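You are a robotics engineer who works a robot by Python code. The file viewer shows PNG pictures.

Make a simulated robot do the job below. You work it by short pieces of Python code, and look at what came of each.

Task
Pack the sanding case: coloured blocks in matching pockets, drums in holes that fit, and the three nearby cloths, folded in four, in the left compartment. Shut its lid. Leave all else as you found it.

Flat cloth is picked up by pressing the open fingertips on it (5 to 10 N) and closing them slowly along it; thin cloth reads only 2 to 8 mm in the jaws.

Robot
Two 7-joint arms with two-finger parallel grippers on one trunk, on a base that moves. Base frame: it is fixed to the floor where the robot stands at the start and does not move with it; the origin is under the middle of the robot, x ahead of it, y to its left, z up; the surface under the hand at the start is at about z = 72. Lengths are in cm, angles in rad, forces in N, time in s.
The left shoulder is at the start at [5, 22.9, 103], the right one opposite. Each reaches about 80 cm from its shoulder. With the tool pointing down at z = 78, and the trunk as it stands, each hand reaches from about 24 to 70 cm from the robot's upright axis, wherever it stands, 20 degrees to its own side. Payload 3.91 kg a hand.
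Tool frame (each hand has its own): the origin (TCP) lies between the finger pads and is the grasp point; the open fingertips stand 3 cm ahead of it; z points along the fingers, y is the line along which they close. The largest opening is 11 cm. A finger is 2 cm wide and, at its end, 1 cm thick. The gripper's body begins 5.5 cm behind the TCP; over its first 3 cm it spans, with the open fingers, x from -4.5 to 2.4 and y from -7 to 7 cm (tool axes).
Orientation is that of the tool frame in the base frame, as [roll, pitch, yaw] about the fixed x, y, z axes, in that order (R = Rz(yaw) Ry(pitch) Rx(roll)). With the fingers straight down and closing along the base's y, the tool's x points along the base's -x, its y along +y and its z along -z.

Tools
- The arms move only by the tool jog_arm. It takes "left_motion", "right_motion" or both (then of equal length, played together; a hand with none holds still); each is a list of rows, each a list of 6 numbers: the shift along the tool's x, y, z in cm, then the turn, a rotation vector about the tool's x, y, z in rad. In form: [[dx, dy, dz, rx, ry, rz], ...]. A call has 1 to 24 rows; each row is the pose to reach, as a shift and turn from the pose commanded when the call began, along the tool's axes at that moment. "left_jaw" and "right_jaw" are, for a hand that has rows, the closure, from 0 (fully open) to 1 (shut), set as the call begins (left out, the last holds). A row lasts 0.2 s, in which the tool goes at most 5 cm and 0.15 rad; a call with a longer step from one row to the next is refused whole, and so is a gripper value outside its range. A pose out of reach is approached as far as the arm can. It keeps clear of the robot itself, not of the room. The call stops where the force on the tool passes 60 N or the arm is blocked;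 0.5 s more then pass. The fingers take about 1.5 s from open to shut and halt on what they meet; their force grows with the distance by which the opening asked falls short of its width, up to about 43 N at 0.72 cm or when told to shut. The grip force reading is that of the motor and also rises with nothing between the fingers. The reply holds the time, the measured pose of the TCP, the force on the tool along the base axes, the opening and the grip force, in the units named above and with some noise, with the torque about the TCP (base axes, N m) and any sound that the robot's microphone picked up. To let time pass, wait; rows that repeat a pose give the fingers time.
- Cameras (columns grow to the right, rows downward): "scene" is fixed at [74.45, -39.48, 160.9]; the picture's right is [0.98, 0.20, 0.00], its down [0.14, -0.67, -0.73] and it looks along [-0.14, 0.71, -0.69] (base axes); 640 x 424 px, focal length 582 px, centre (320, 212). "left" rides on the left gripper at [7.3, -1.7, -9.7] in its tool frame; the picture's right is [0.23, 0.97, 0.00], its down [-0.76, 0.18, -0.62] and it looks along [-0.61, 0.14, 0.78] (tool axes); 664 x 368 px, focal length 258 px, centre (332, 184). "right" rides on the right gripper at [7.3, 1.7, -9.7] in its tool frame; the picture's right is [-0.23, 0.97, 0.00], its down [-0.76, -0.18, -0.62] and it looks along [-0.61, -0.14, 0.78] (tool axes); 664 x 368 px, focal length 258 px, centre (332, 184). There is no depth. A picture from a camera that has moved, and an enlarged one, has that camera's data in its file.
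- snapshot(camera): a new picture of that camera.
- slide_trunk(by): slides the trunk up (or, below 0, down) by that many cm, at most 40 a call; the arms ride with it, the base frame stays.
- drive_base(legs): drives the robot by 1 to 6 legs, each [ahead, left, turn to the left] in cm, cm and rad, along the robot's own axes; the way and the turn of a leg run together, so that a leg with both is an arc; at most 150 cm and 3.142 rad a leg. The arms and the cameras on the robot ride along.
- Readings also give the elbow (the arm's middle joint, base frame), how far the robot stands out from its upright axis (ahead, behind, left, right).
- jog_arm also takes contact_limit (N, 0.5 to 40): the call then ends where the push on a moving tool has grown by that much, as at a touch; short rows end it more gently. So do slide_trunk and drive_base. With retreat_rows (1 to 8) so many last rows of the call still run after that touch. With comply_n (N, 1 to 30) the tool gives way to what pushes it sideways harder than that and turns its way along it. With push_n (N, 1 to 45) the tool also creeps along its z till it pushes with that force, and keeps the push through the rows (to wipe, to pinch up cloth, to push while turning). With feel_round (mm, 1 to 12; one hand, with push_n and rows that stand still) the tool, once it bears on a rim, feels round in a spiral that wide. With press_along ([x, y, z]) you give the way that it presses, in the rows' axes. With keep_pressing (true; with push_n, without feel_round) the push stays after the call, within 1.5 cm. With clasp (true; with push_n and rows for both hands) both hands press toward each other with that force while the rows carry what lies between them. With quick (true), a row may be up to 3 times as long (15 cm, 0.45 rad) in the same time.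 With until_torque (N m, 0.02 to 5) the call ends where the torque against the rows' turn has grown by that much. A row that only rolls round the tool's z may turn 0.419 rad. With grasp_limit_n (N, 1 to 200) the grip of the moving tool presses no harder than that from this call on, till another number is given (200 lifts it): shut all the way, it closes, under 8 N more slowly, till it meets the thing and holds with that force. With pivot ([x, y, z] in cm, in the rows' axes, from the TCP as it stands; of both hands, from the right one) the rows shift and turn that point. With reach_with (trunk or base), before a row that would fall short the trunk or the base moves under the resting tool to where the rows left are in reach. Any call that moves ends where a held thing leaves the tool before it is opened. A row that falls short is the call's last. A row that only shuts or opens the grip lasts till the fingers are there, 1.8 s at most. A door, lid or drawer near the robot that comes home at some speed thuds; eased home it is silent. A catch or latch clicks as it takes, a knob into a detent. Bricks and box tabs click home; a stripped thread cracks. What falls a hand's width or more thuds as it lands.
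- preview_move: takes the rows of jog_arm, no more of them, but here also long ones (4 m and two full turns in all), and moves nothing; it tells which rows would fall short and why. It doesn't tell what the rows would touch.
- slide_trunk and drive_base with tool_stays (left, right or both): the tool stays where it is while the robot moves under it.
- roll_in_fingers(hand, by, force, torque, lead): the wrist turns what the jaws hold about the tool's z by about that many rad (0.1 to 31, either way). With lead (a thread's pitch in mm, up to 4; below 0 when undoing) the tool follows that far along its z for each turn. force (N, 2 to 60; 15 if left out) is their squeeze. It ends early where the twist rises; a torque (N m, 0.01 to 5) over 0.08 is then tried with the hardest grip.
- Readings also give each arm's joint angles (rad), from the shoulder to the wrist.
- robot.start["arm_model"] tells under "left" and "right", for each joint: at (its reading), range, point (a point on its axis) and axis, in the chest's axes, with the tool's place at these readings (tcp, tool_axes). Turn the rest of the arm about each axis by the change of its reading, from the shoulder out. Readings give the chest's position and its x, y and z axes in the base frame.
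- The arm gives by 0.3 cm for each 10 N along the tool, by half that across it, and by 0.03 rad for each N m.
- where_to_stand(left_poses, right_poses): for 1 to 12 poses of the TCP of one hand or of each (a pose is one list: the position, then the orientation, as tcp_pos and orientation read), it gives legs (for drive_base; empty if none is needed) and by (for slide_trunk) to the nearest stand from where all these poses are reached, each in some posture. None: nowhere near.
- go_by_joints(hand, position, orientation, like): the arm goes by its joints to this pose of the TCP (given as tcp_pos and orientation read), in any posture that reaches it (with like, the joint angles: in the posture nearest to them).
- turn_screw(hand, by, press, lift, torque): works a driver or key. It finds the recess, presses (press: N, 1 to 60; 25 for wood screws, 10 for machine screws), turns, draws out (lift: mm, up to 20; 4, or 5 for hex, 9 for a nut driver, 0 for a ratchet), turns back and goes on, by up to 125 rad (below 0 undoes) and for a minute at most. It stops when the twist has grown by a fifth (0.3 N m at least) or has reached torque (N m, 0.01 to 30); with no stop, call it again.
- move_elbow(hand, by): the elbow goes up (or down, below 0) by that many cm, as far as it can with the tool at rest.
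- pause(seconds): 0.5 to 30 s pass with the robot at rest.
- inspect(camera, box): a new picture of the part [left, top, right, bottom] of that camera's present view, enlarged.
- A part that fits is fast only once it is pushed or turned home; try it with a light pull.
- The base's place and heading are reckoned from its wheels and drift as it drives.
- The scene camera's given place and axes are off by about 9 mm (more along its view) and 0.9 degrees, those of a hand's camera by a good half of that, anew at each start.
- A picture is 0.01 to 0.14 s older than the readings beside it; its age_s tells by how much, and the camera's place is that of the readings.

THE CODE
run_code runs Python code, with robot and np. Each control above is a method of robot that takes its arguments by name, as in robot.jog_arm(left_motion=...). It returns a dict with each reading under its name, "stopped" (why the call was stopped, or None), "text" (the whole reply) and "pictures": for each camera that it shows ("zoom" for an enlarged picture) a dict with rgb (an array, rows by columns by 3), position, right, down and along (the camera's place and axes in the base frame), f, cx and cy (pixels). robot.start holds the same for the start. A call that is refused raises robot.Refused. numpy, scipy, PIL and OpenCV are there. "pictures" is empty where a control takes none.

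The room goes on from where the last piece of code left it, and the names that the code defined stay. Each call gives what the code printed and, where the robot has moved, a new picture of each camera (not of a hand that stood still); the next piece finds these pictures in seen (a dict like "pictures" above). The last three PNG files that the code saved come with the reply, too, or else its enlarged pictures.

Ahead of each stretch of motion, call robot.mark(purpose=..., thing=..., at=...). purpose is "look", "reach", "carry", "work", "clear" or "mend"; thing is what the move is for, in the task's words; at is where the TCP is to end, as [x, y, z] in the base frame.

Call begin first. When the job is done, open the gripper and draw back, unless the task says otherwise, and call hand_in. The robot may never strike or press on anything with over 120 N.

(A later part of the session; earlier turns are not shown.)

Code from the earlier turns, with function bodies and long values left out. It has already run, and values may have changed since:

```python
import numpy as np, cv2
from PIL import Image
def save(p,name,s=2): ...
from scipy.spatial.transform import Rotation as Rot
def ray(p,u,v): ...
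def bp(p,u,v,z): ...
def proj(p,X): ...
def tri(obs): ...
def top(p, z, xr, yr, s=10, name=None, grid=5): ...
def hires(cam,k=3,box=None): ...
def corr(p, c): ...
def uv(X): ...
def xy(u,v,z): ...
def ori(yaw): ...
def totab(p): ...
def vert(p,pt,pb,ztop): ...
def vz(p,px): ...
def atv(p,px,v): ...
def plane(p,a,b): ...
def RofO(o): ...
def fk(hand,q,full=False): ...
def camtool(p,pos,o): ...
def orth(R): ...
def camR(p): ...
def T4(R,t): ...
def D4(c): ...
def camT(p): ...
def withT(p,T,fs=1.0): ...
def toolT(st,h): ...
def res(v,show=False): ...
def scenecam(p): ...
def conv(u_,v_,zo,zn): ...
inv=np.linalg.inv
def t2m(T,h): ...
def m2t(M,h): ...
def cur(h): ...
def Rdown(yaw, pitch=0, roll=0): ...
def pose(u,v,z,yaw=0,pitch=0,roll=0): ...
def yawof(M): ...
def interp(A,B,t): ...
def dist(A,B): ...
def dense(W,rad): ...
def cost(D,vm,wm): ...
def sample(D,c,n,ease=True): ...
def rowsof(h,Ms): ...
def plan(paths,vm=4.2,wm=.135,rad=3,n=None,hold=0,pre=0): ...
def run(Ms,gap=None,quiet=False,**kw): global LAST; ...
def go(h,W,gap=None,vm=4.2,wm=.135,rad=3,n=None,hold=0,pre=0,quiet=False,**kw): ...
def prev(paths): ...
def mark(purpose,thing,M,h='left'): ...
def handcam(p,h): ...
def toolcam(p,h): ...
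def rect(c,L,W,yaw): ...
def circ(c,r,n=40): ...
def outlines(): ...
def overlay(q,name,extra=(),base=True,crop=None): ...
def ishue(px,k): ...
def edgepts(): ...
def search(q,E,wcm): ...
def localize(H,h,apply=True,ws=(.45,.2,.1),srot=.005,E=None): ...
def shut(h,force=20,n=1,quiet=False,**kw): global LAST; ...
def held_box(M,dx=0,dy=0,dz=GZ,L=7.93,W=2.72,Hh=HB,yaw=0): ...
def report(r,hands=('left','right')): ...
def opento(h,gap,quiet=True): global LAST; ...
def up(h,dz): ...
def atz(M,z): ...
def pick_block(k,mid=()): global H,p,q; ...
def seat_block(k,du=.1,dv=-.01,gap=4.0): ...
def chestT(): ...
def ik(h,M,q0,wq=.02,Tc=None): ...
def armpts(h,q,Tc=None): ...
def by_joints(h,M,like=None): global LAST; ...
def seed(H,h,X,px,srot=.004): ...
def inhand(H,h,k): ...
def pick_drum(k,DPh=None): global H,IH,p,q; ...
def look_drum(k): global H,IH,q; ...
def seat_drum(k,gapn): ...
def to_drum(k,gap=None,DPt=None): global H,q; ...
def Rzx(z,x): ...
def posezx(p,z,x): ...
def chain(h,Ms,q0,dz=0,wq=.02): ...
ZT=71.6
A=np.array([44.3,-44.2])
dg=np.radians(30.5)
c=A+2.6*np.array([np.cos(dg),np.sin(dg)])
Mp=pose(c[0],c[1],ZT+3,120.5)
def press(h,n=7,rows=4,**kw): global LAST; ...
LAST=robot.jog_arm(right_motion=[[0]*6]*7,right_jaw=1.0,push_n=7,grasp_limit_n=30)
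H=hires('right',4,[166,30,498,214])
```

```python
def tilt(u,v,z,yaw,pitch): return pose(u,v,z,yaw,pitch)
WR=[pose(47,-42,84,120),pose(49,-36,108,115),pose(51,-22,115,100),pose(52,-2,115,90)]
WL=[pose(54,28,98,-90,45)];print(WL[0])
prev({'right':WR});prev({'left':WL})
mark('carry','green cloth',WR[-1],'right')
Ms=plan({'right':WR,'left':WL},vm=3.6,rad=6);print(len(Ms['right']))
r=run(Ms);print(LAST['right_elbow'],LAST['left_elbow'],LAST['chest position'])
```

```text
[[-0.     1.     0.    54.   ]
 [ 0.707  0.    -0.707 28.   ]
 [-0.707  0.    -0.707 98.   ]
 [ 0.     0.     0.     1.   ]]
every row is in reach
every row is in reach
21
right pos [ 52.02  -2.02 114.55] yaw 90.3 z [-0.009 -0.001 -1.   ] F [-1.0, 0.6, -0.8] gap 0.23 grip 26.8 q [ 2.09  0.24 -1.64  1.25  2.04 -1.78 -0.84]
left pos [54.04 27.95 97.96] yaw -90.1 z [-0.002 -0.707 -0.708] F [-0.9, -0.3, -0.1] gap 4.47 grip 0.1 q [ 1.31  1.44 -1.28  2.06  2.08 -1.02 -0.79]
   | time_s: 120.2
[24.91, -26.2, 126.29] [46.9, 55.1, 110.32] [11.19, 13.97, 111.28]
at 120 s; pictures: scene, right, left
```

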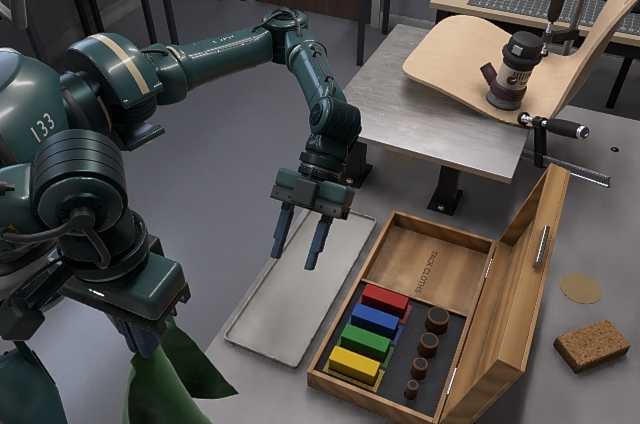

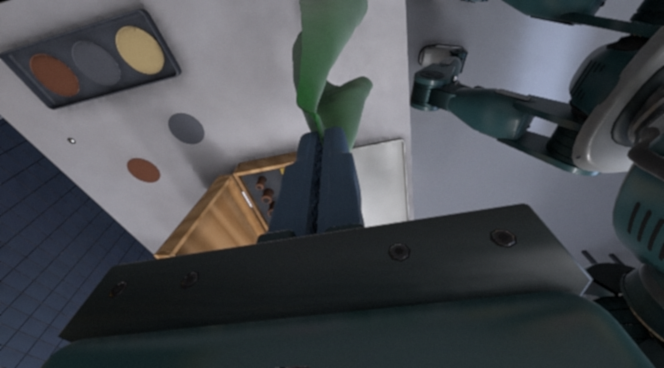

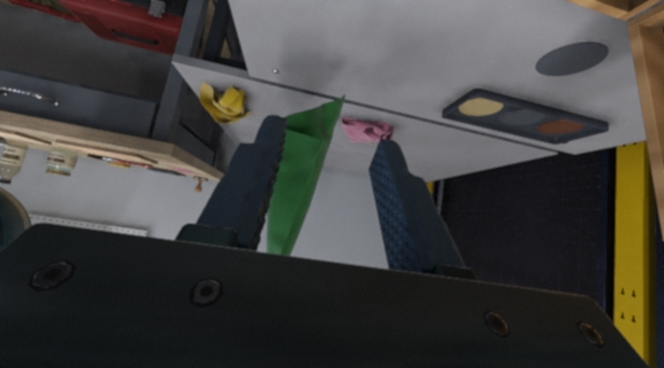

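```python
HLa=hires('left',5,[233,70,366,291]);HRa=hires('right',5,[266,0,399,147]);HSa=hires('scene',4,[100,290,260,424])
Image.fromarray(HLa['rgb']).save('a.png');Image.fromarray(HRa['rgb']).save('b.png');Image.fromarray(HSa['rgb']).save('c.png')
qL=handcam(HLa,'left');qR=handcam(HRa,'right');qS=scenecam(HSa)
```

```text
at 125 s; pictures: a.png, b.png, c.png
```

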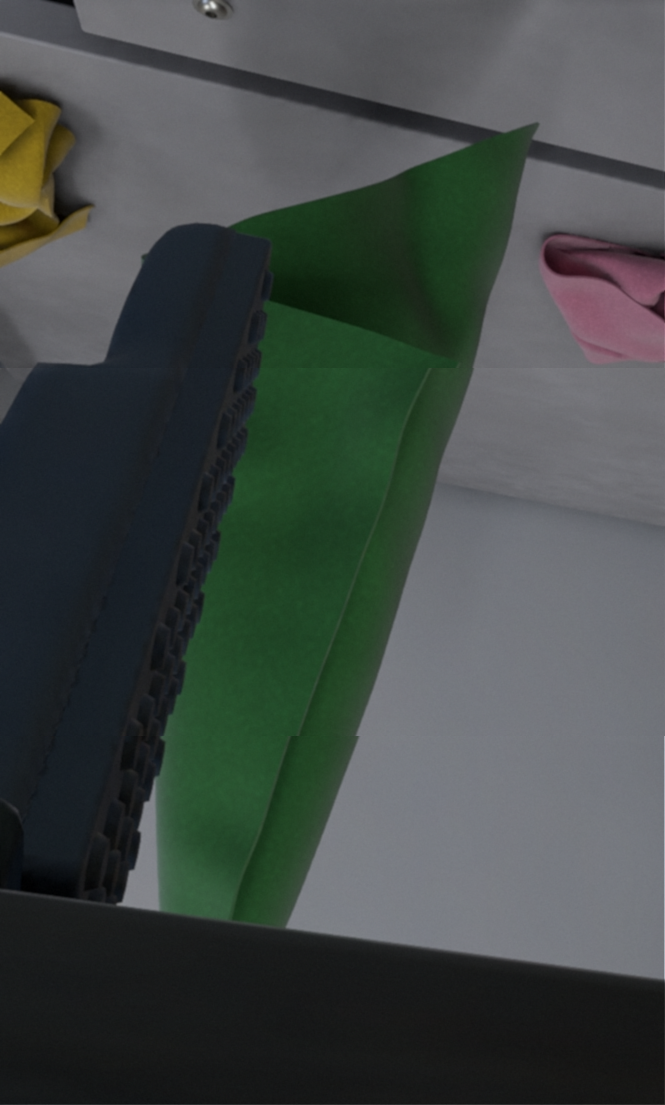

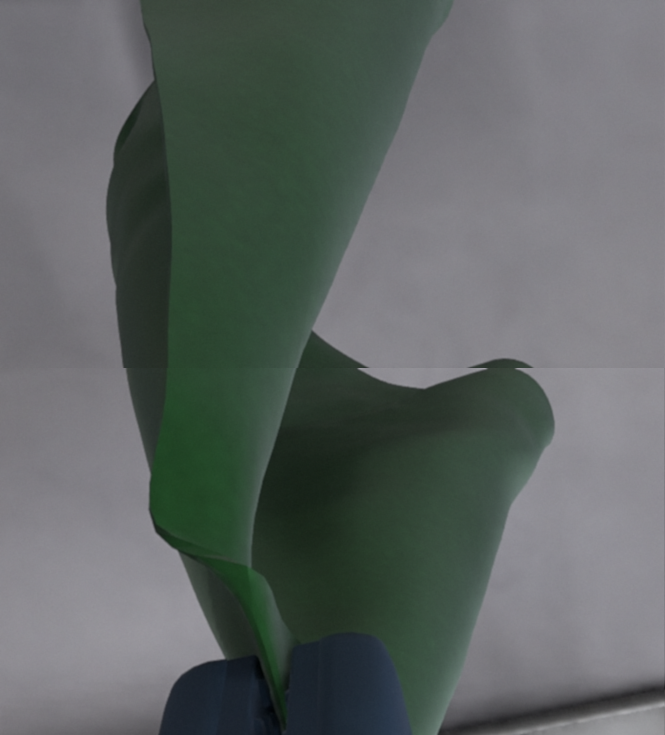

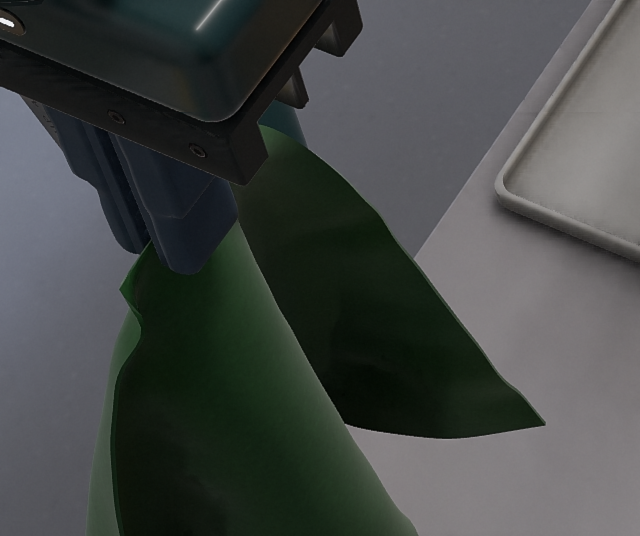

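```python
def shot(cam,box=None):
    z=(robot.inspect(camera=cam,box=box)['pictures']['zoom'] if box is not None else robot.snapshot(camera=cam)['pictures'][cam])
    return scenecam(z) if cam=='scene' else handcam(z,cam)
def sv(q,name,s=1): 
    im=Image.fromarray(np.asarray(q['rgb']).astype(np.uint8))
    if s!=1: im=im.resize((int(im.width*s),int(im.height*s)),Image.BICUBIC)
    im.save(name)
HLa=hires('left',5,[233,70,366,217]);HSa=hires('scene',4,[100,290,260,424])
qL=handcam(HLa,'left');qS=scenecam(HSa);sv(qL,'a.png');sv(qS,'b.png')
print(tri([(qS,545,425),(qL,457,365)]))
```

```text
(array([55.489,  6.026, 90.18 ]), [0.09557816288990749, 0.09557816288990693])
at 126 s; pictures: a.png, b.png
```

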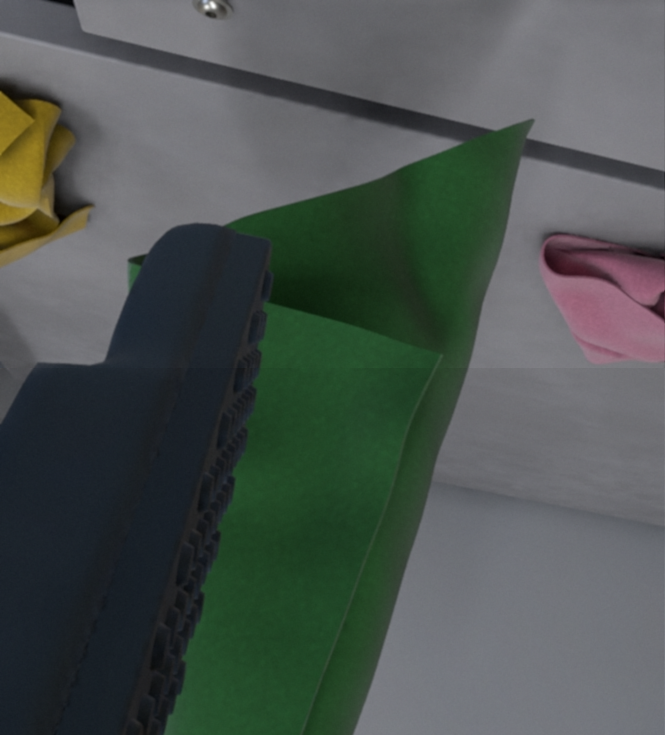

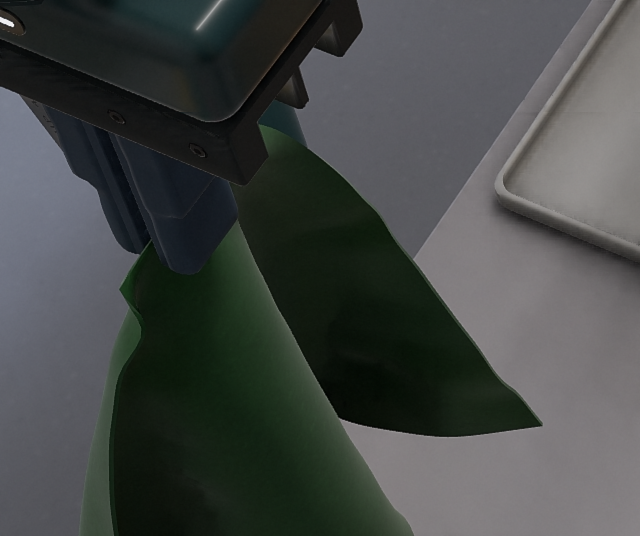

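```python
print('B',tri([(qS,542,426),(qL,442,355)]),'C?',tri([(qS,542,426),(qL,533,120)]))
def curve_match(q1,pts1,q2,poly2):
    poly2=np.array(poly2,float);dn=np.concatenate([np.linspace(poly2[i],poly2[i+1],30) for i in range(len(poly2)-1)])
    for p1 in pts1:
        R_=[tri([(q1,*p1),(q2,*p2)]) for p2 in dn];e=[r[1][0] for r in R_];i=int(np.argmin(e));print(p1,np.round(dn[i]),np.round(R_[i][0],1),round(e[i],2))
print('scene upper edge vs left lower edge');curve_match(qS,[(500,378),(440,295),(380,215),(300,143)],qL,[(442,355),(360,326),(270,302),(130,262)])
print('scene lower edge vs left long edge');curve_match(qS,[(500,432),(450,437),(400,432),(345,420)],qL,[(442,355),(410,425),(385,500),(345,620),(303,735)])
for pt in ((555,435),(505,360),(425,388),(315,333)): print(pt,bp(qR,*pt,90))
print(proj(qR,[55.3,6,90.2]))
```

```text
B (array([55.193,  6.04 , 89.961]), [0.04063097017169093, 0.04063097017169044]) C? (array([54.815,  8.383, 84.871]), [1.4092934130298989, 1.4092934130298962])
scene upper edge vs left lower edge
(500, 378) [363. 327.] [53.  7. 90.] 0.01
(440, 295) [222. 288.] [49.7  8.7 90.3] 0.02
(380, 215) [130. 262.] [47.1 10.1 90.9] 0.76
(300, 143) [130. 262.] [45.6 10.5 92. ] 2.64
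scene lower edge vs left long edge
(500, 432) [409. 428.] [54.7  4.6 91.7] 0.0
(450, 437) [374. 533.] [54.4  2.7 94.4] 0.01
(400, 432) [342. 628.] [54.1  1.1 97. ] 0.01
(345, 420) [307. 723.] [53.6 -0.3 99.9] 0.0
(555, 435) [46.634  2.909 90.   ]
(505, 360) [47.64   0.771 90.   ]
(425, 388) [49.723  0.98  90.   ]
(315, 333) [52.147 -0.932 90.   ]
[263.342 616.486]
at 126 s; pictures: none, as the robot has not moved
```

```python
def nrm(a): a=np.array(a,float);return a/np.linalg.norm(a)
B0=np.array([55.2,6.04,89.96]);eA=nrm([-.14,-.59,.79]);eC=nrm([-.9,.44,.05]);A0=cur('right')[:3,3].copy()
def grasp_pose(B,eA,eC,along=1.2,depth=2.2):
    R=Rzx(eC,-np.asarray(eA));return T4(R,B-R[:,0]*along+R[:,2]*(depth-3))
ql=np.array(LAST['left_joint angles'])
for rot,An in ((60,[52,2,114.5]),(80,[54,2,114.5]),(100,[56,2,114.5])):
    Rz=Rot.from_euler('z',rot,degrees=True).as_matrix();Bn=np.array(An)+Rz@(B0-A0);Mg=grasp_pose(Bn,Rz@eA,Rz@eC)
    Mpre=Mg@D4([0,0,-8,0,0,0]);print(rot,Bn,Mg[:3,2],Mg[:3,0])
    W=[Mpre,Mg,interp(Mg,pose(52,12,103,-90),.5),pose(52,12,103,-90)]
    chain('left',W,ql);prev({'left':W})
```

```text
60 [46.61   8.786 89.908] [-0.829 -0.558  0.05 ] [-0.366  0.473 -0.802]
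   [54. 13. 90.] q [ 1.    0.46 -1.17  0.9   2.66 -1.86 -1.13] err 0.00 elbow [47. 41. 97.]
   [48.  9. 91.] q [ 0.92  0.5  -1.18  1.24  2.65 -1.59 -1.06] err 0.00 elbow [46. 42. 95.]
   [50. 10. 97.] q [ 1.33  0.67 -1.27  1.63  2.15 -1.44 -0.48] err 0.00 elbow [ 49.  46. 106.]
   [ 52.  12. 103.] q [ 1.75  0.51 -1.45  1.74  1.77 -1.75 -0.01] err 0.00 elbow [ 50.  41. 116.]
every row is in reach
80 [46.614  6.534 89.908] [-0.588 -0.807  0.05 ] [-0.506  0.319 -0.802]
   [52. 13. 90.] q [ 0.85  0.73 -1.14  1.36  2.75 -1.36 -1.13] err 0.00 elbow [44. 49. 96.]
   [48.  7. 91.] q [ 0.84  0.65 -1.17  1.51  2.7  -1.14 -1.08] err 0.00 elbow [44. 47. 95.]
   [50.  9. 97.] q [ 1.38  0.75 -1.35  1.76  2.12 -1.2  -0.37] err 0.00 elbow [ 48.  48. 107.]
   [ 52.  12. 103.] q [ 1.83  0.51 -1.55  1.74  1.83 -1.68 -0.03] err 0.00 elbow [ 50.  41. 118.]
every row is in reach
100 [47.509  3.734 89.908] [-0.276 -0.96   0.05 ] [-0.584  0.127 -0.802]
   [51. 12. 90.] q [ 0.63  0.88 -1.03  1.71  2.76 -0.86 -1.16] err 0.00 elbow [39. 54. 95.]
   [48.  4. 91.] q [ 0.71  0.71 -1.12  1.72  2.68 -0.68 -1.1 ] err 0.00 elbow [42. 49. 93.]
   [50.  8. 97.] q [ 1.39  0.8  -1.39  1.87  1.98 -1.01 -0.19] err 0.00 elbow [ 48.  49. 108.]
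   [ 52.  12. 103.] q [ 1.85  0.51 -1.58  1.74  1.84 -1.66 -0.03] err 0.00 elbow [ 50.  41. 119.]
every row is in reach
at 126 s; pictures: scene
```

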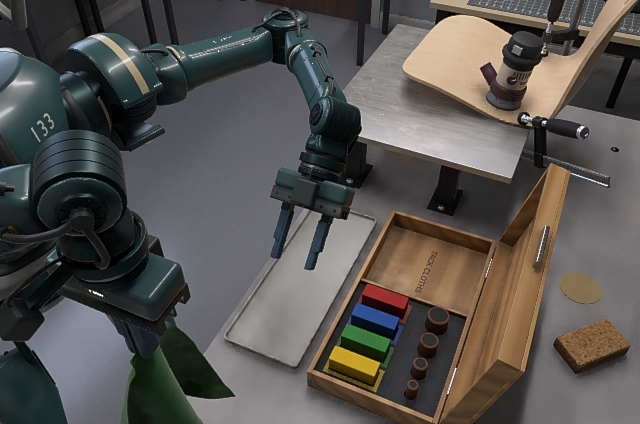

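```python
rot=70;An=np.array([53,2,114.5]);Rz=Rot.from_euler('z',rot,degrees=True).as_matrix();Bn=An+Rz@(B0-A0);Mg=grasp_pose(Bn,Rz@eA,Rz@eC);Mpre=Mg@D4([0,0,-9.5,0,0,0])
mark('reach','green cloth',Mg)
Ms=plan({'right':[pose(*An,160)],'left':[Mpre]},vm=3,wm=.085);print(len(Ms['right']))
r=run(Ms,gap={'left':4.0});print(LAST['left_elbow'])
LAST=robot.pause(seconds=1.5)
qL=shot('left',[221,40,443,163]);qS=shot('scene',[60,280,273,421]);qR=shot('right')
overlay(qL,'a.png',[np.array([Bn,Bn+Rz@eA*4]),np.array([Bn,Bn+Rz@eC*4])],base=False);overlay(qS,'b.png',[np.array([Bn,Bn+Rz@eA*4]),np.array([Bn,Bn+Rz@eC*4])],base=False);overlay(qR,'c.png',[np.array([Bn,Bn+Rz@eA*4]),np.array([Bn,Bn+Rz@eC*4])],base=False)
```

```text
16
right pos [ 52.98   1.96 114.55] yaw 159.9 z [ 0.001  0.006 -1.   ] F [-1.1, 0.9, -0.8] gap 0.23 grip 26.7 q [ 2.01  0.13 -1.5   1.18  1.94 -1.84 -1.99]
left pos [54.4  14.41 90.38] yaw -138.1 z [-0.72  -0.692  0.046] F [-1.4, 0.8, 1.2] gap 3.98 grip 0.0 q [ 0.87  0.58 -0.99  1.1   2.6  -1.69 -1.05]
   | time_s: 129.7
[52.8, 34.7, 94.59]
at 132 s; pictures: scene, right, left, a.png, b.png, c.png
```

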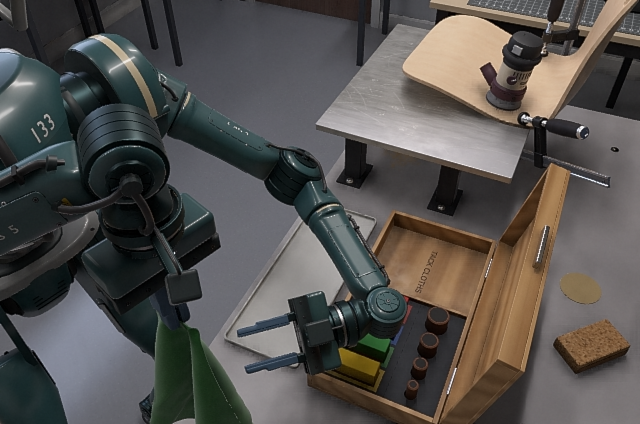

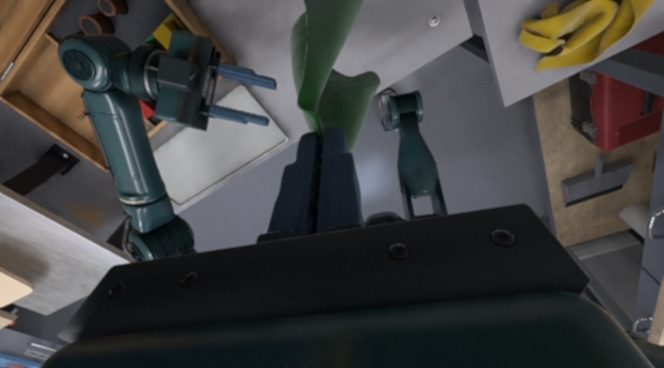

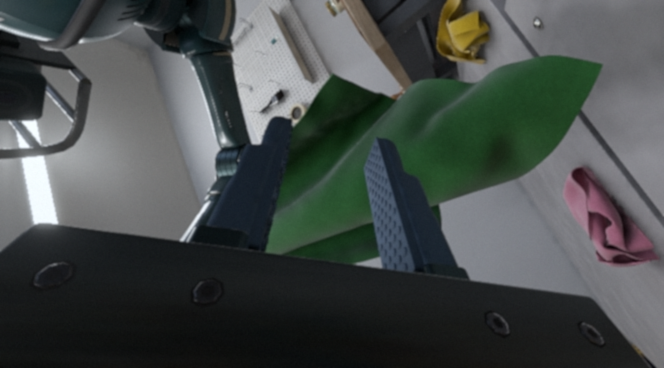

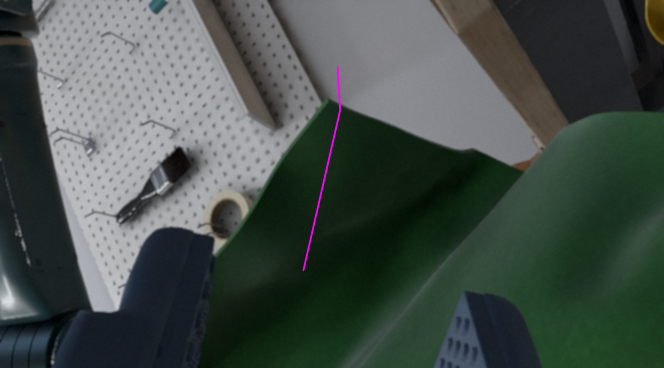

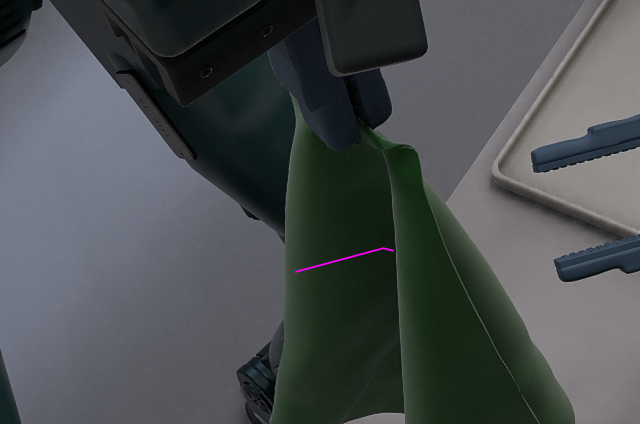

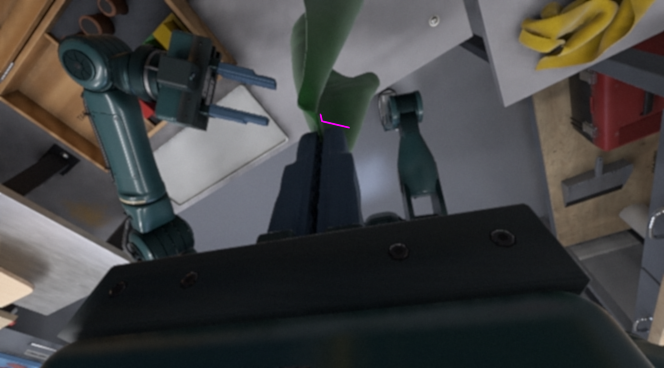

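```python
def moved(q,Tm): 
    return withT(q,Tm@camT(q))
MR0=pose(*A0,90.3);MR1=pose(*cur('right')[:3,3],yawof(cur('right')));Tm=MR1@inv(MR0)
# earlier views were taken before the hand moved; their poses are stored in the pictures
qL0=moved(handcam(HLa,'left'),Tm);qS0=moved(scenecam(HSa),Tm)
print(tri([(qL0,442,355),(qL,329,99)]),tri([(qS0,542,426),(qL,329,99)]))
print('BC');curve_match(qL,[(370,116),(410,133),(450,149),(475,151),(520,170)],qL0,[(442,355),(360,326),(270,302),(130,262)])
print('BC scene up');curve_match(qL,[(370,116),(410,133),(450,149),(475,151),(520,170)],qS0,[(542,426),(500,378),(440,295),(380,215),(300,143),(262,125)])
print('BC scene low');curve_match(qL,[(370,116),(410,133),(450,149),(475,151),(520,170)],qS0,[(542,426),(500,432),(450,437),(400,432),(340,418)])
print('BA');curve_match(qL,[(305,128),(280,165),(250,210),(215,255)],qL0,[(442,355),(410,425),(385,500),(345,620),(303,735)])
print('BA scene up');curve_match(qL,[(305,128),(280,165),(250,210),(215,255)],qS0,[(542,426),(500,378),(440,295),(380,215),(300,143),(262,125)])
print('BA scene low');curve_match(qL,[(305,128),(280,165),(250,210),(215,255)],qS0,[(542,426),(500,432),(450,437),(400,432),(340,418)])
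Hb=hires('left',3,[221,0,664,280]);sv(Hb,'a.png')
```

```text
(array([46.163,  7.833, 90.031]), [0.04322978324585757, 0.04322978324585627]) (array([46.383,  7.889, 89.901]), [0.16747969135408194, 0.16747969135408017])
BC
(370, 116) [385. 335.] [46.2  6.2 89.7] 0.0
(410, 133) [332. 319.] [46.4  4.7 89.3] 0.0
(450, 149) [256. 298.] [46.4  2.5 89. ] 0.0
(475, 151) [159. 270.] [45.7 -0.1 88.7] 0.0
(520, 170) [130. 262.] [46.6 -1.5 88.1] 0.14
BC scene up
(370, 116) [542. 426.] [46.7  7.6 89.5] 0.33
(410, 133) [542. 426.] [47.   7.3 89.2] 0.82
(450, 149) [542. 426.] [47.3  7.1 88.8] 1.31
(475, 151) [542. 426.] [47.4  7.  88.5] 1.56
(520, 170) [542. 426.] [47.8  6.8 88.1] 2.11
BC scene low
(370, 116) [514. 430.] [46.6  6.8 89.6] 0.0
(410, 133) [467. 435.] [46.7  5.2 89.2] 0.01
(450, 149) [398. 432.] [46.5  2.8 88.9] 0.0
(475, 151) [340. 418.] [46.   0.6 88.6] 0.0
(520, 170) [340. 418.] [46.5  0.3 88.1] 0.73
BA
(305, 128) [429. 384.] [46.2  7.6 90.9] 0.01
(280, 165) [409. 428.] [46.3  7.3 92. ] 0.0
(250, 210) [391. 482.] [46.5  7.  93.4] 0.0
(215, 255) [370. 546.] [46.7  6.7 95.1] 0.0
BA scene up
(305, 128) [481. 352.] [44.9  5.6 91.5] 0.0
(280, 165) [477. 347.] [45.3  5.7 92.6] 0.0
(250, 210) [473. 341.] [45.8  5.9 93.9] 0.0
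(215, 255) [459. 321.] [46.1  5.7 95.6] 0.01
BA scene low
(305, 128) [542. 426.] [46.7  8.1 90.6] 0.22
(280, 165) [542. 426.] [47.2  8.2 91.5] 0.23
(250, 210) [542. 426.] [47.7  8.5 92.6] 0.25
(215, 255) [542. 426.] [48.3  8.7 93.8] 0.31
at 134 s; pictures: a.png
```

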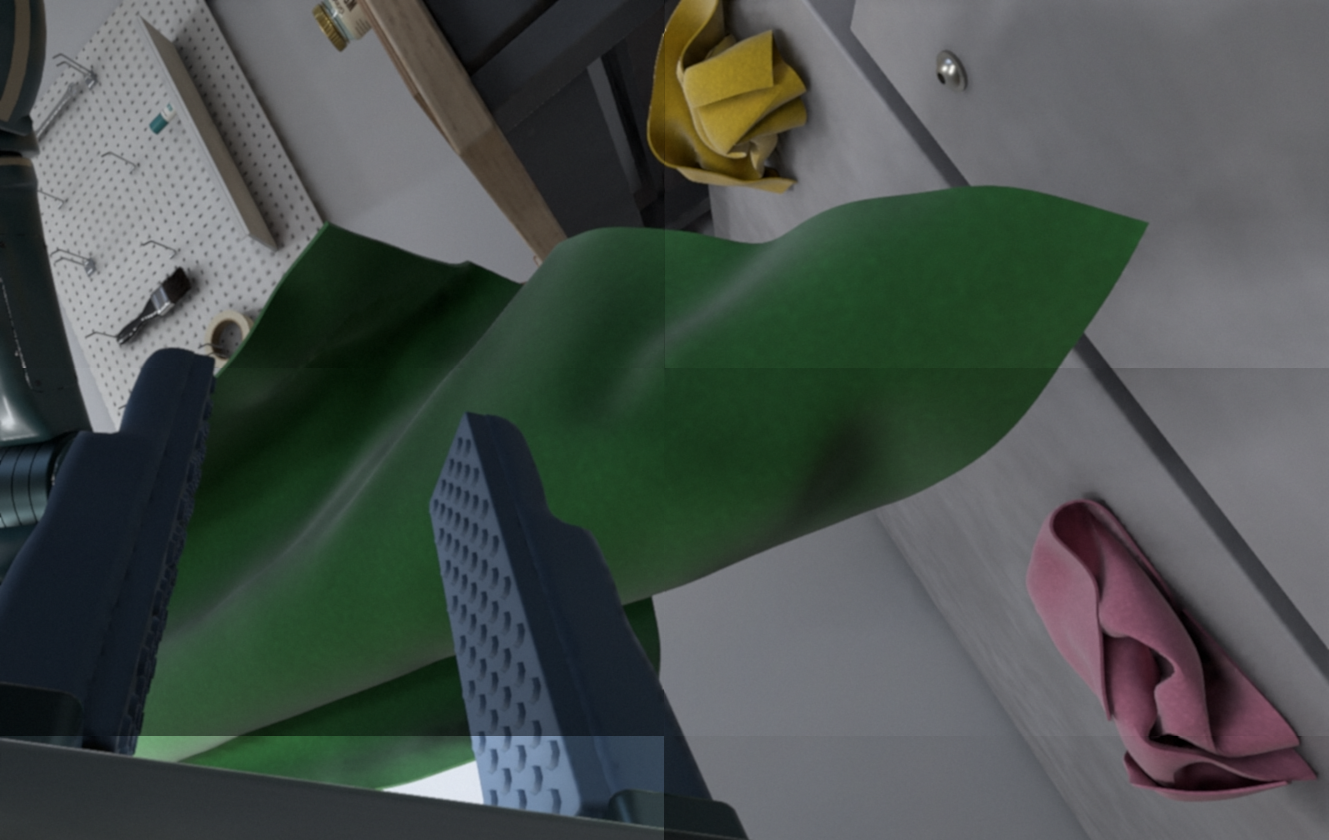

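```python
B=np.array([46.2,7.83,90.0]);eC=nrm([.04,-.98,-.2]);eA=nrm([.1,-.22,.97]);Mg=grasp_pose(B,eA,eC,along=1.3);Mpre=Mg@D4([0,0,-4.5,0,0,0])
W=[Mg@D4([0,0,-7,0,0,0]),Mpre];chain('left',W+[Mg],LAST['left_joint angles']);prev({'left':W+[Mg,pose(52,12,103,-90)]})
mark('reach','green cloth',Mg)
go('left',W,vm=2.5,wm=.11,rad=2);print(LAST['left_elbow'])
qL2=shot('left',[221,40,443,163]);overlay(qL2,'a.png',[np.array([B,B+eA*4]),np.array([B,B+eC*4])],base=False)
```

```text
[46. 15. 93.] q [ 0.54  1.22 -0.99  2.26  2.28 -0.27 -1.16] err 0.00 elbow [ 35.  62. 101.]
   [46. 13. 92.] q [ 0.69  1.14 -1.16  2.23  2.14 -0.21 -1.01] err 0.00 elbow [ 38.  60. 101.]
   [46.  8. 91.] q [ 1.03  1.01 -1.54  2.17  2.11 -0.04 -0.93] err 0.00 elbow [ 42.  56. 102.]
every row is in reach
left pos [46.17 12.72 92.34] yaw -86.9 z [ 0.037 -0.98  -0.193] F [-1.4, -0.2, 0.1] gap 3.98 grip 0.2 q [ 0.51  1.1  -0.95  2.22  1.97 -0.29 -0.89]
   | time_s: 136.1
[47.4, 50.7, 98.31]
at 136 s; pictures: scene, left, a.png
```

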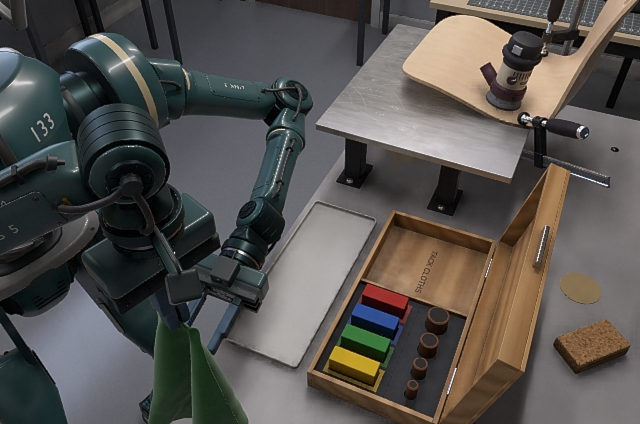

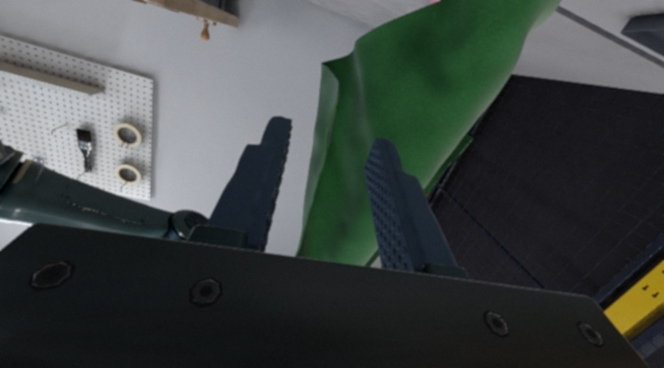

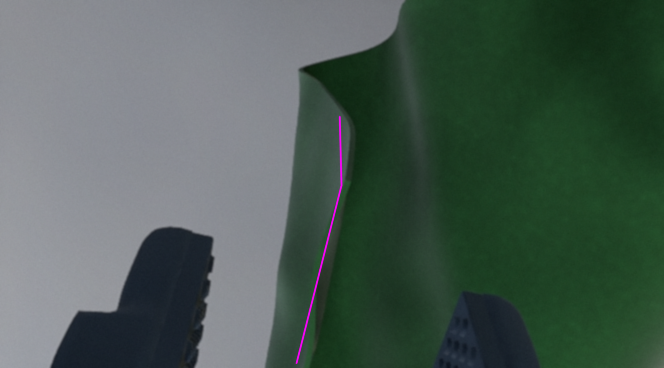

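```python
Mg2=Mg@D4([0,.15,0.1,0,0,0])
go('left',[Mg2],vm=1.8)
shut('left',30)
H=hires('left',4,[166,30,498,214]);sv(H,'a.png')
```

```text
left pos [46.43  8.33 91.41] yaw -86.3 z [ 0.043 -0.978 -0.204] F [-1.1, -0.1, 0.0] gap 3.98 grip 0.2 q [ 0.71  0.97 -1.18  2.17  1.59 -0.22 -0.5 ]
   | time_s: 137.3
left pos [46.44  8.32 91.4 ] yaw -86.3 z [ 0.043 -0.978 -0.204] F [-1.2, -0.3, 0.1] gap 0.18 grip 25.9 q [ 0.71  0.97 -1.18  2.17  1.59 -0.22 -0.5 ]
   | time_s: 139.2
at 139 s; pictures: scene, left, a.png
```

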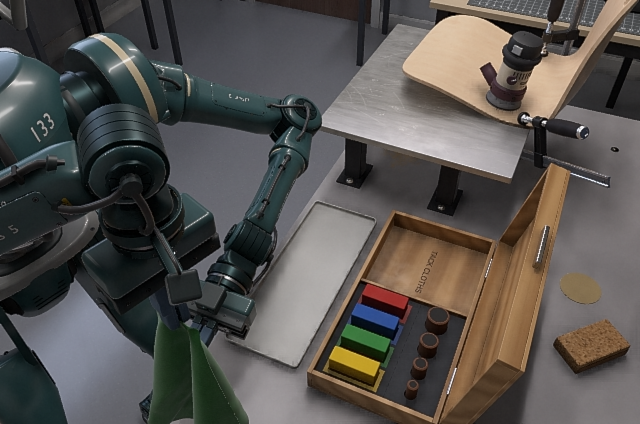

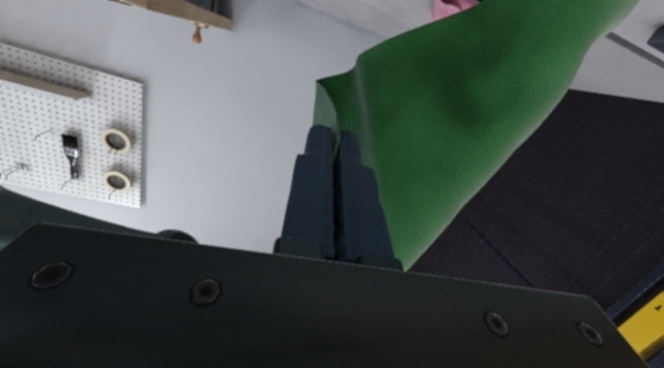

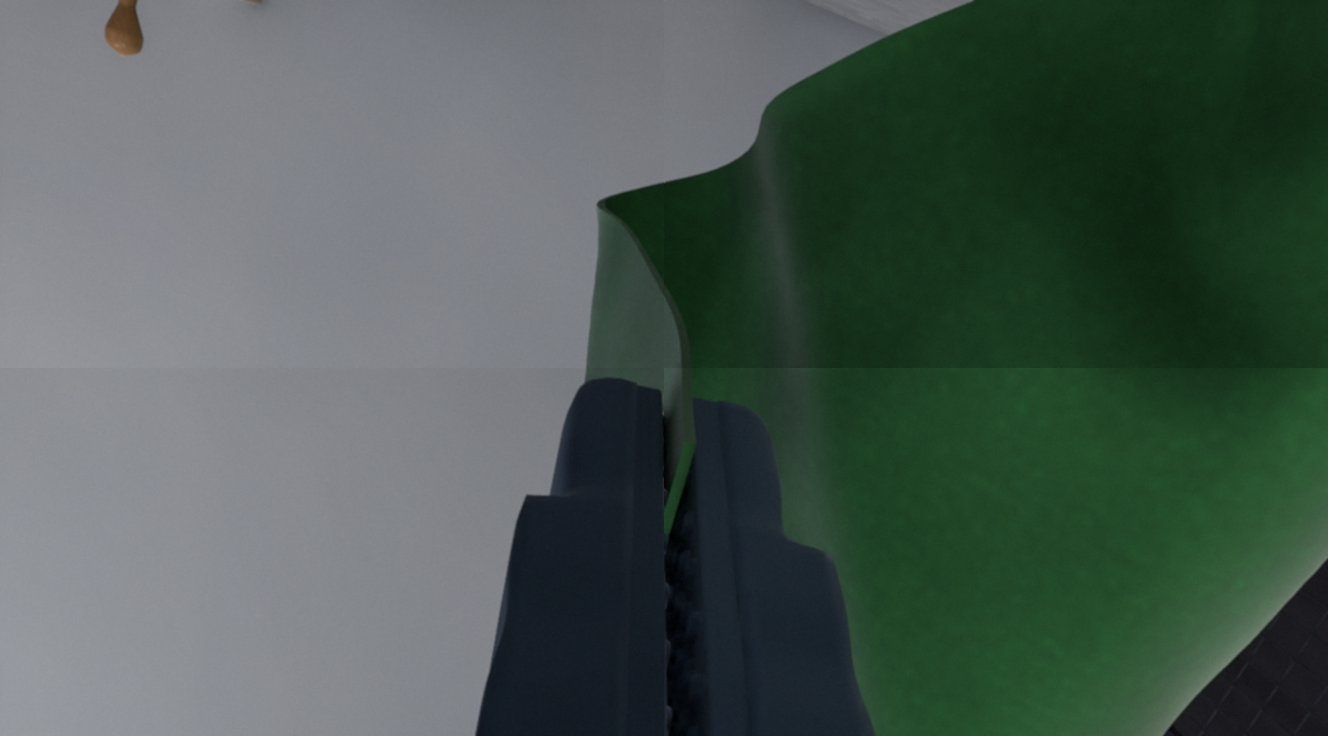

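```python
def tip(M): return M[:3,3]+3*M[:3,2]
def fromtip(R,p): return T4(R,np.asarray(p,float)-3*R[:,2])
def slerpR(R0,R1,t): return R0@Rot.from_rotvec(Rot.from_matrix(R0.T@R1).as_rotvec()*t).as_matrix()
def ease_ts(n):
    w=np.ones(n);w[0]=.5;w[1]=.85;w[-1]=.35;w[-2]=.7;return np.cumsum(w)/w.sum()
def swing(a1,b1,Ra1,Rb1,n=18,slack=1.0):
    Ma,Mb=cur('right'),cur('left');a0,b0=tip(Ma),tip(Mb);a1=np.array(a1,float);b1=np.array(b1,float);out={'right':[],'left':[]}
    d0,d1=b0-a0,b1-a1;l0,l1=np.linalg.norm(d0),np.linalg.norm(d1);ax=np.cross(d0,d1);an=np.arctan2(np.linalg.norm(ax),d0@d1);ax=ax/(np.linalg.norm(ax)+1e-9)
    for t in ease_ts(n):
        m=(a0+b0)/2*(1-t)+(a1+b1)/2*t;d=Rot.from_rotvec(ax*an*t).apply(d0/l0)*(l0*(1-t)+l1*t-slack*np.sin(np.pi*t))
        out['right'].append(fromtip(slerpR(Ma[:3,:3],Ra1,t),m-d/2));out['left'].append(fromtip(slerpR(Mb[:3,:3],Rb1,t),m+d/2))
    return out
def prevM(Ms):
    print(robot.preview_move(**{h+'_motion':rowsof(h,W) for h,W in Ms.items()})['text'])
Ms=swing([54,-8.8,102],[54,12.2,102],Rdown(90,25),Rdown(-90,5));prevM(Ms)
mark('work','green cloth',Ms['left'][-1])
r=run(Ms);print(LAST['left_elbow'],LAST['right_elbow'])
```

```text
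every row is in reach
right pos [ 54.08 -10.08 104.7 ] yaw 90.2 z [-0.002  0.423 -0.906] F [-0.9, 0.5, -0.5] gap 0.23 grip 25.9 q [ 1.78  0.56 -1.57  1.31  2.1  -1.53 -1.1 ]
left pos [ 54.02  12.47 104.96] yaw -89.8 z [ 0.002 -0.088 -0.996] F [-1.3, -0.5, -0.3] gap 0.18 grip 25.8 q [ 1.66  0.54 -1.28  1.7   1.71 -1.81 -0.07]
   | time_s: 143.3
[57.7, 30.51, 114.31] [20.4, -34.4, 116.91]
at 143 s; pictures: scene, right, left
```

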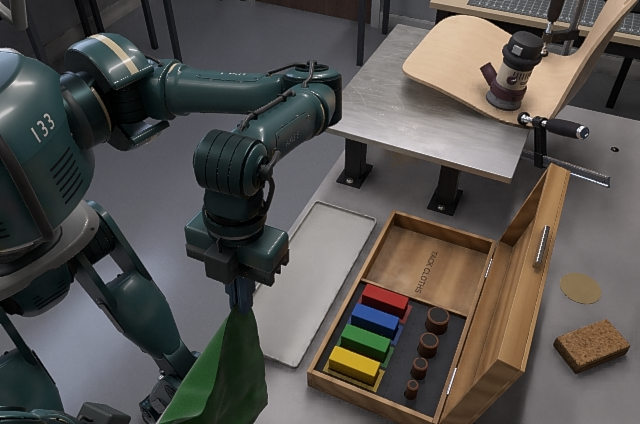

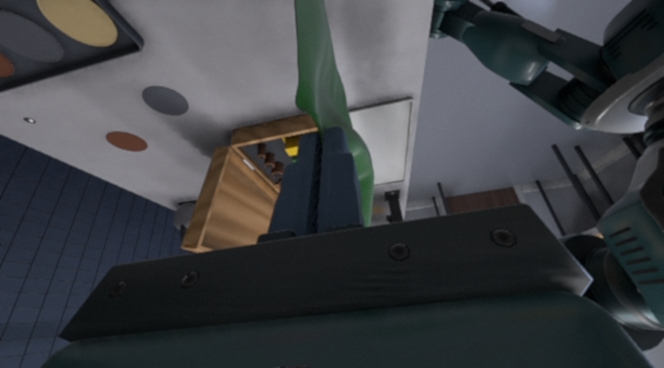

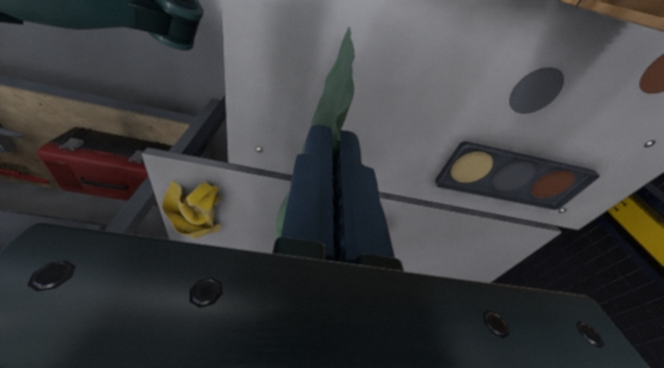

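```python
qS=shot('scene',[120,283,333,424]);sv(qS,'a.png',1.5)
qL=handcam(hires('left',3,[221,0,442,245]),'left');qR=handcam(hires('right',3,[221,0,442,245]),'right')
Image.fromarray(np.hstack([qL['rgb'],qR['rgb']])).save('b.png')
o,d=ray(qL,(349-221)*3,27*3)
for v_ in (12,13,14): print(o+d*(v_-o[1])/d[1])
```

```text
[55.929 12.    75.254]
[55.475 13.    80.252]
[55.021 14.    85.25 ]
at 145 s; pictures: a.png, b.png
```

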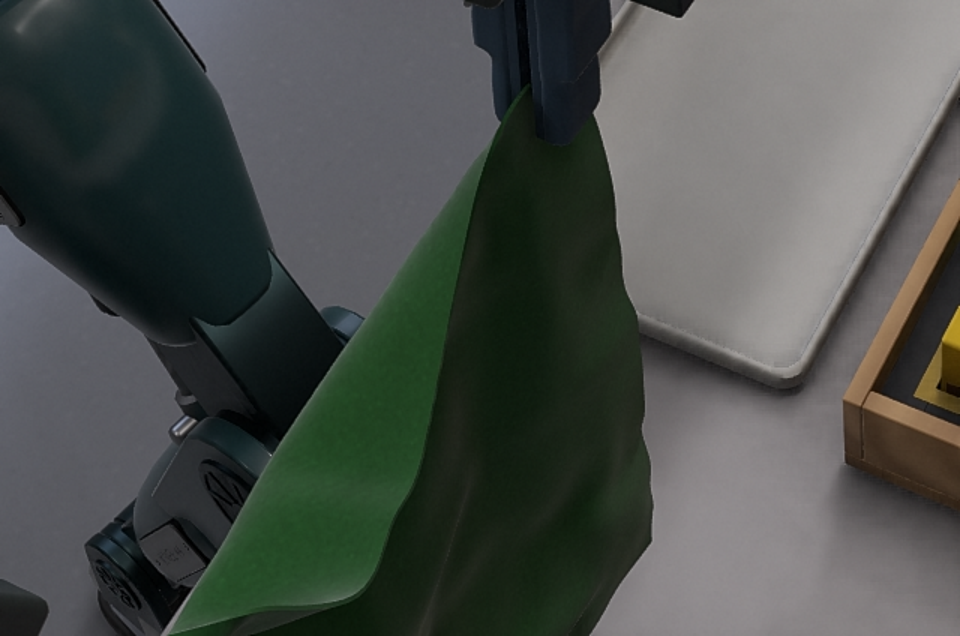

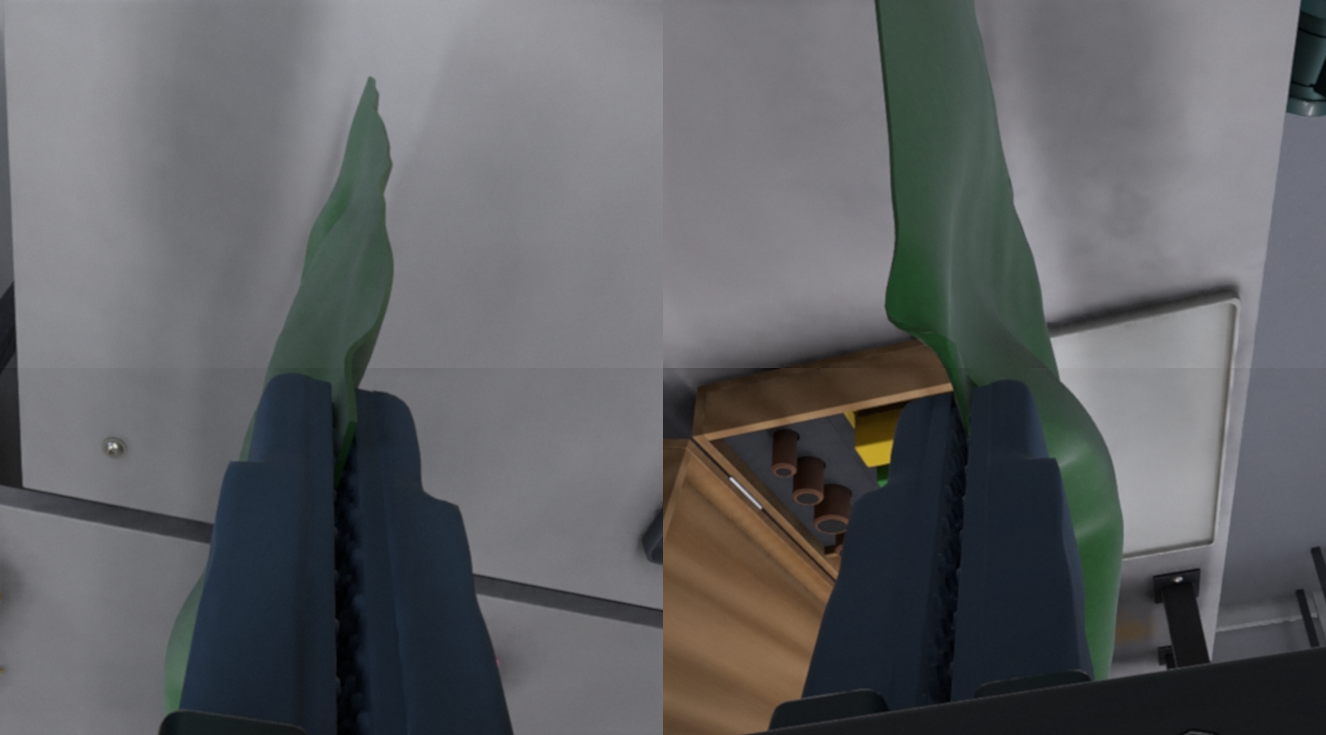

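```python
C,e=tri([(qS,651/1.5,541/1.5),(qL,371,77)]);print(C,e,tip(cur('left')),np.linalg.norm(C-tip(cur('left'))))
def atu(p,px,u_):
    o,d=ray(p,*px);return o+d*(u_-o[0])/d[0]
for px in ((528,86),(480,175),(445,350),(420,475),(362,595),(260,610),(170,634)):
    print(px,[np.round(atu(qS,np.array(px)/1.5,u_),1) for u_ in (54,55.5)])
```

```text
[55.198 12.383 77.158] [0.018184662144458182, 0.018184662144439177] [ 54.024  12.212 101.968] 24.83893906801297
(528, 86) [array([ 54. ,  11.3, 103.5]), array([ 55.5,   9.4, 106.7])]
(480, 175) [array([ 54. ,   8.6, 102.8]), array([ 55.5,   6.9, 106. ])]
(445, 350) [array([54. ,  5.8, 98.4]), array([ 55.5,   4.2, 101.8])]
(420, 475) [array([54. ,  3.7, 95. ]), array([55.5,  2.2, 98.7])]
(362, 595) [array([54. ,  0.5, 93.9]), array([55.5, -0.9, 97.6])]
(260, 610) [array([54. , -2.8, 99.1]), array([ 55.5,  -4. , 102.5])]
(170, 634) [array([ 54. ,  -5.4, 102.7]), array([ 55.5,  -6.4, 105.9])]
at 145 s; pictures: none, as the robot has not moved
```

```python
def two(pts,vc,D,pr=25,pl=5,roll=0):
    # pts: (u,z) of the fingertips; vc centre, D spacing
    R=Rot.from_euler('y',roll,degrees=True).as_matrix()
    return {'right':[fromtip(R@Rdown(90,pr),[u_,vc-D/2,z_]) for u_,z_ in pts],'left':[fromtip(R@Rdown(-90,pl),[u_,vc+D/2,z_]) for u_,z_ in pts]}
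VC,DW=3.8,22.8
W=two([(60.5,99),(59,96.5),(43.5,84.2)],VC,DW,30,5);prevM(W);prevM(two([(50,81),(57,73)],VC,DW,30,5))
mark('work','green cloth',W['left'][-1])
r=run(plan(two([(60.5,99.5)],VC,DW,30,5),vm=1.6,wm=.04))
print(LAST['left_wrist_force'],LAST['right_wrist_force'])
```

```text
every row is in reach
every row is in reach
right pos [ 60.47  -9.18 102.15] yaw 89.9 z [ 0.005  0.498 -0.867] F [-1.0, 0.8, -0.5] gap 0.23 grip 26.4 q [ 1.69  0.35 -1.56  0.92  2.13 -1.54 -1.29]
left pos [ 60.51  15.41 102.48] yaw -90.3 z [-0.002 -0.087 -0.996] F [-1.1, -0.9, -0.6] gap 0.18 grip 26.4 q [ 1.61  0.59 -1.3   1.53  1.63 -1.78 -0.32]
   | time_s: 146.4
[-1.1, -0.9, -0.6] [-1.0, 0.8, -0.5]
at 146 s; pictures: scene, right, left
```

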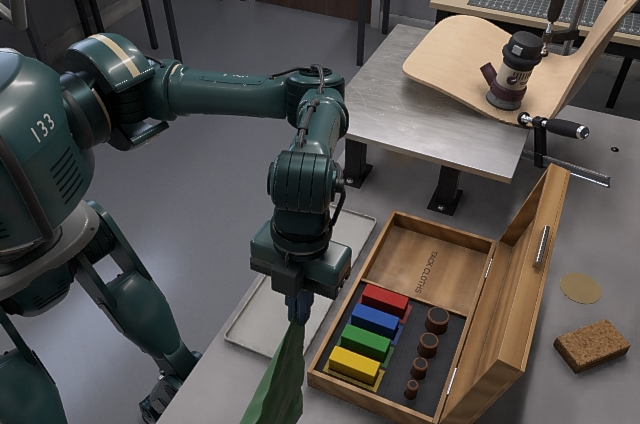

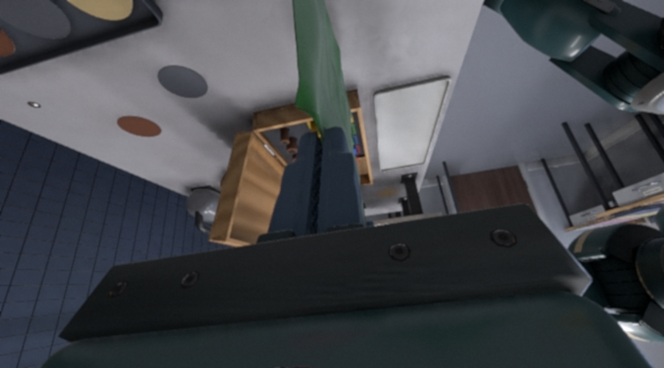

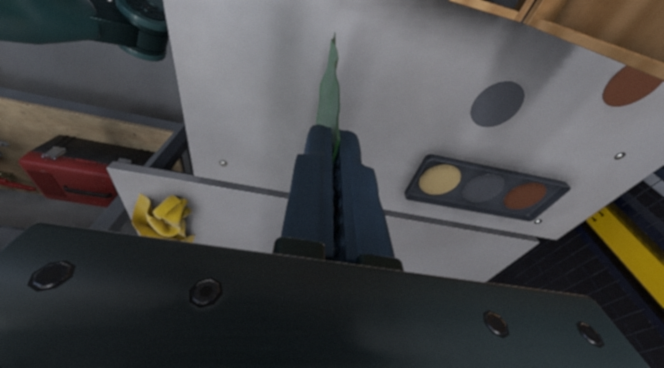

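```python
r=run(plan(two([(59.8,96.6),(55,94.2),(43.5,84.3)],VC,23.0,30,5),vm=1.7,rad=2))
qL=handcam(hires('left',2),'left');qR=handcam(hires('right',2),'right');sv(qL,'a.png');sv(qR,'b.png')
t1=top(qL,ZT+.1,(38,70),(-16,24),16,None,2);t2=top(qR,ZT+.1,(38,70),(-16,24),16,None,2);Image.fromarray(np.hstack([t1,t2])).save('c.png')
```

```text
right pos [43.45 -9.2  86.94] yaw 90.2 z [-0.008  0.5   -0.866] F [-1.1, 0.9, -0.5] gap 0.23 grip 26.0 q [ 1.47  0.87 -1.7   1.82  1.92 -1.11 -1.08]
left pos [43.52 15.6  87.34] yaw -89.8 z [-0.003 -0.092 -0.996] F [-0.9, -0.6, -0.3] gap 0.18 grip 26.4 q [ 1.31  0.69 -1.48  2.19  1.36 -1.53  0.22]
   | time_s: 151.0
at 151 s; pictures: scene, right, left, a.png, b.png, c.png
```

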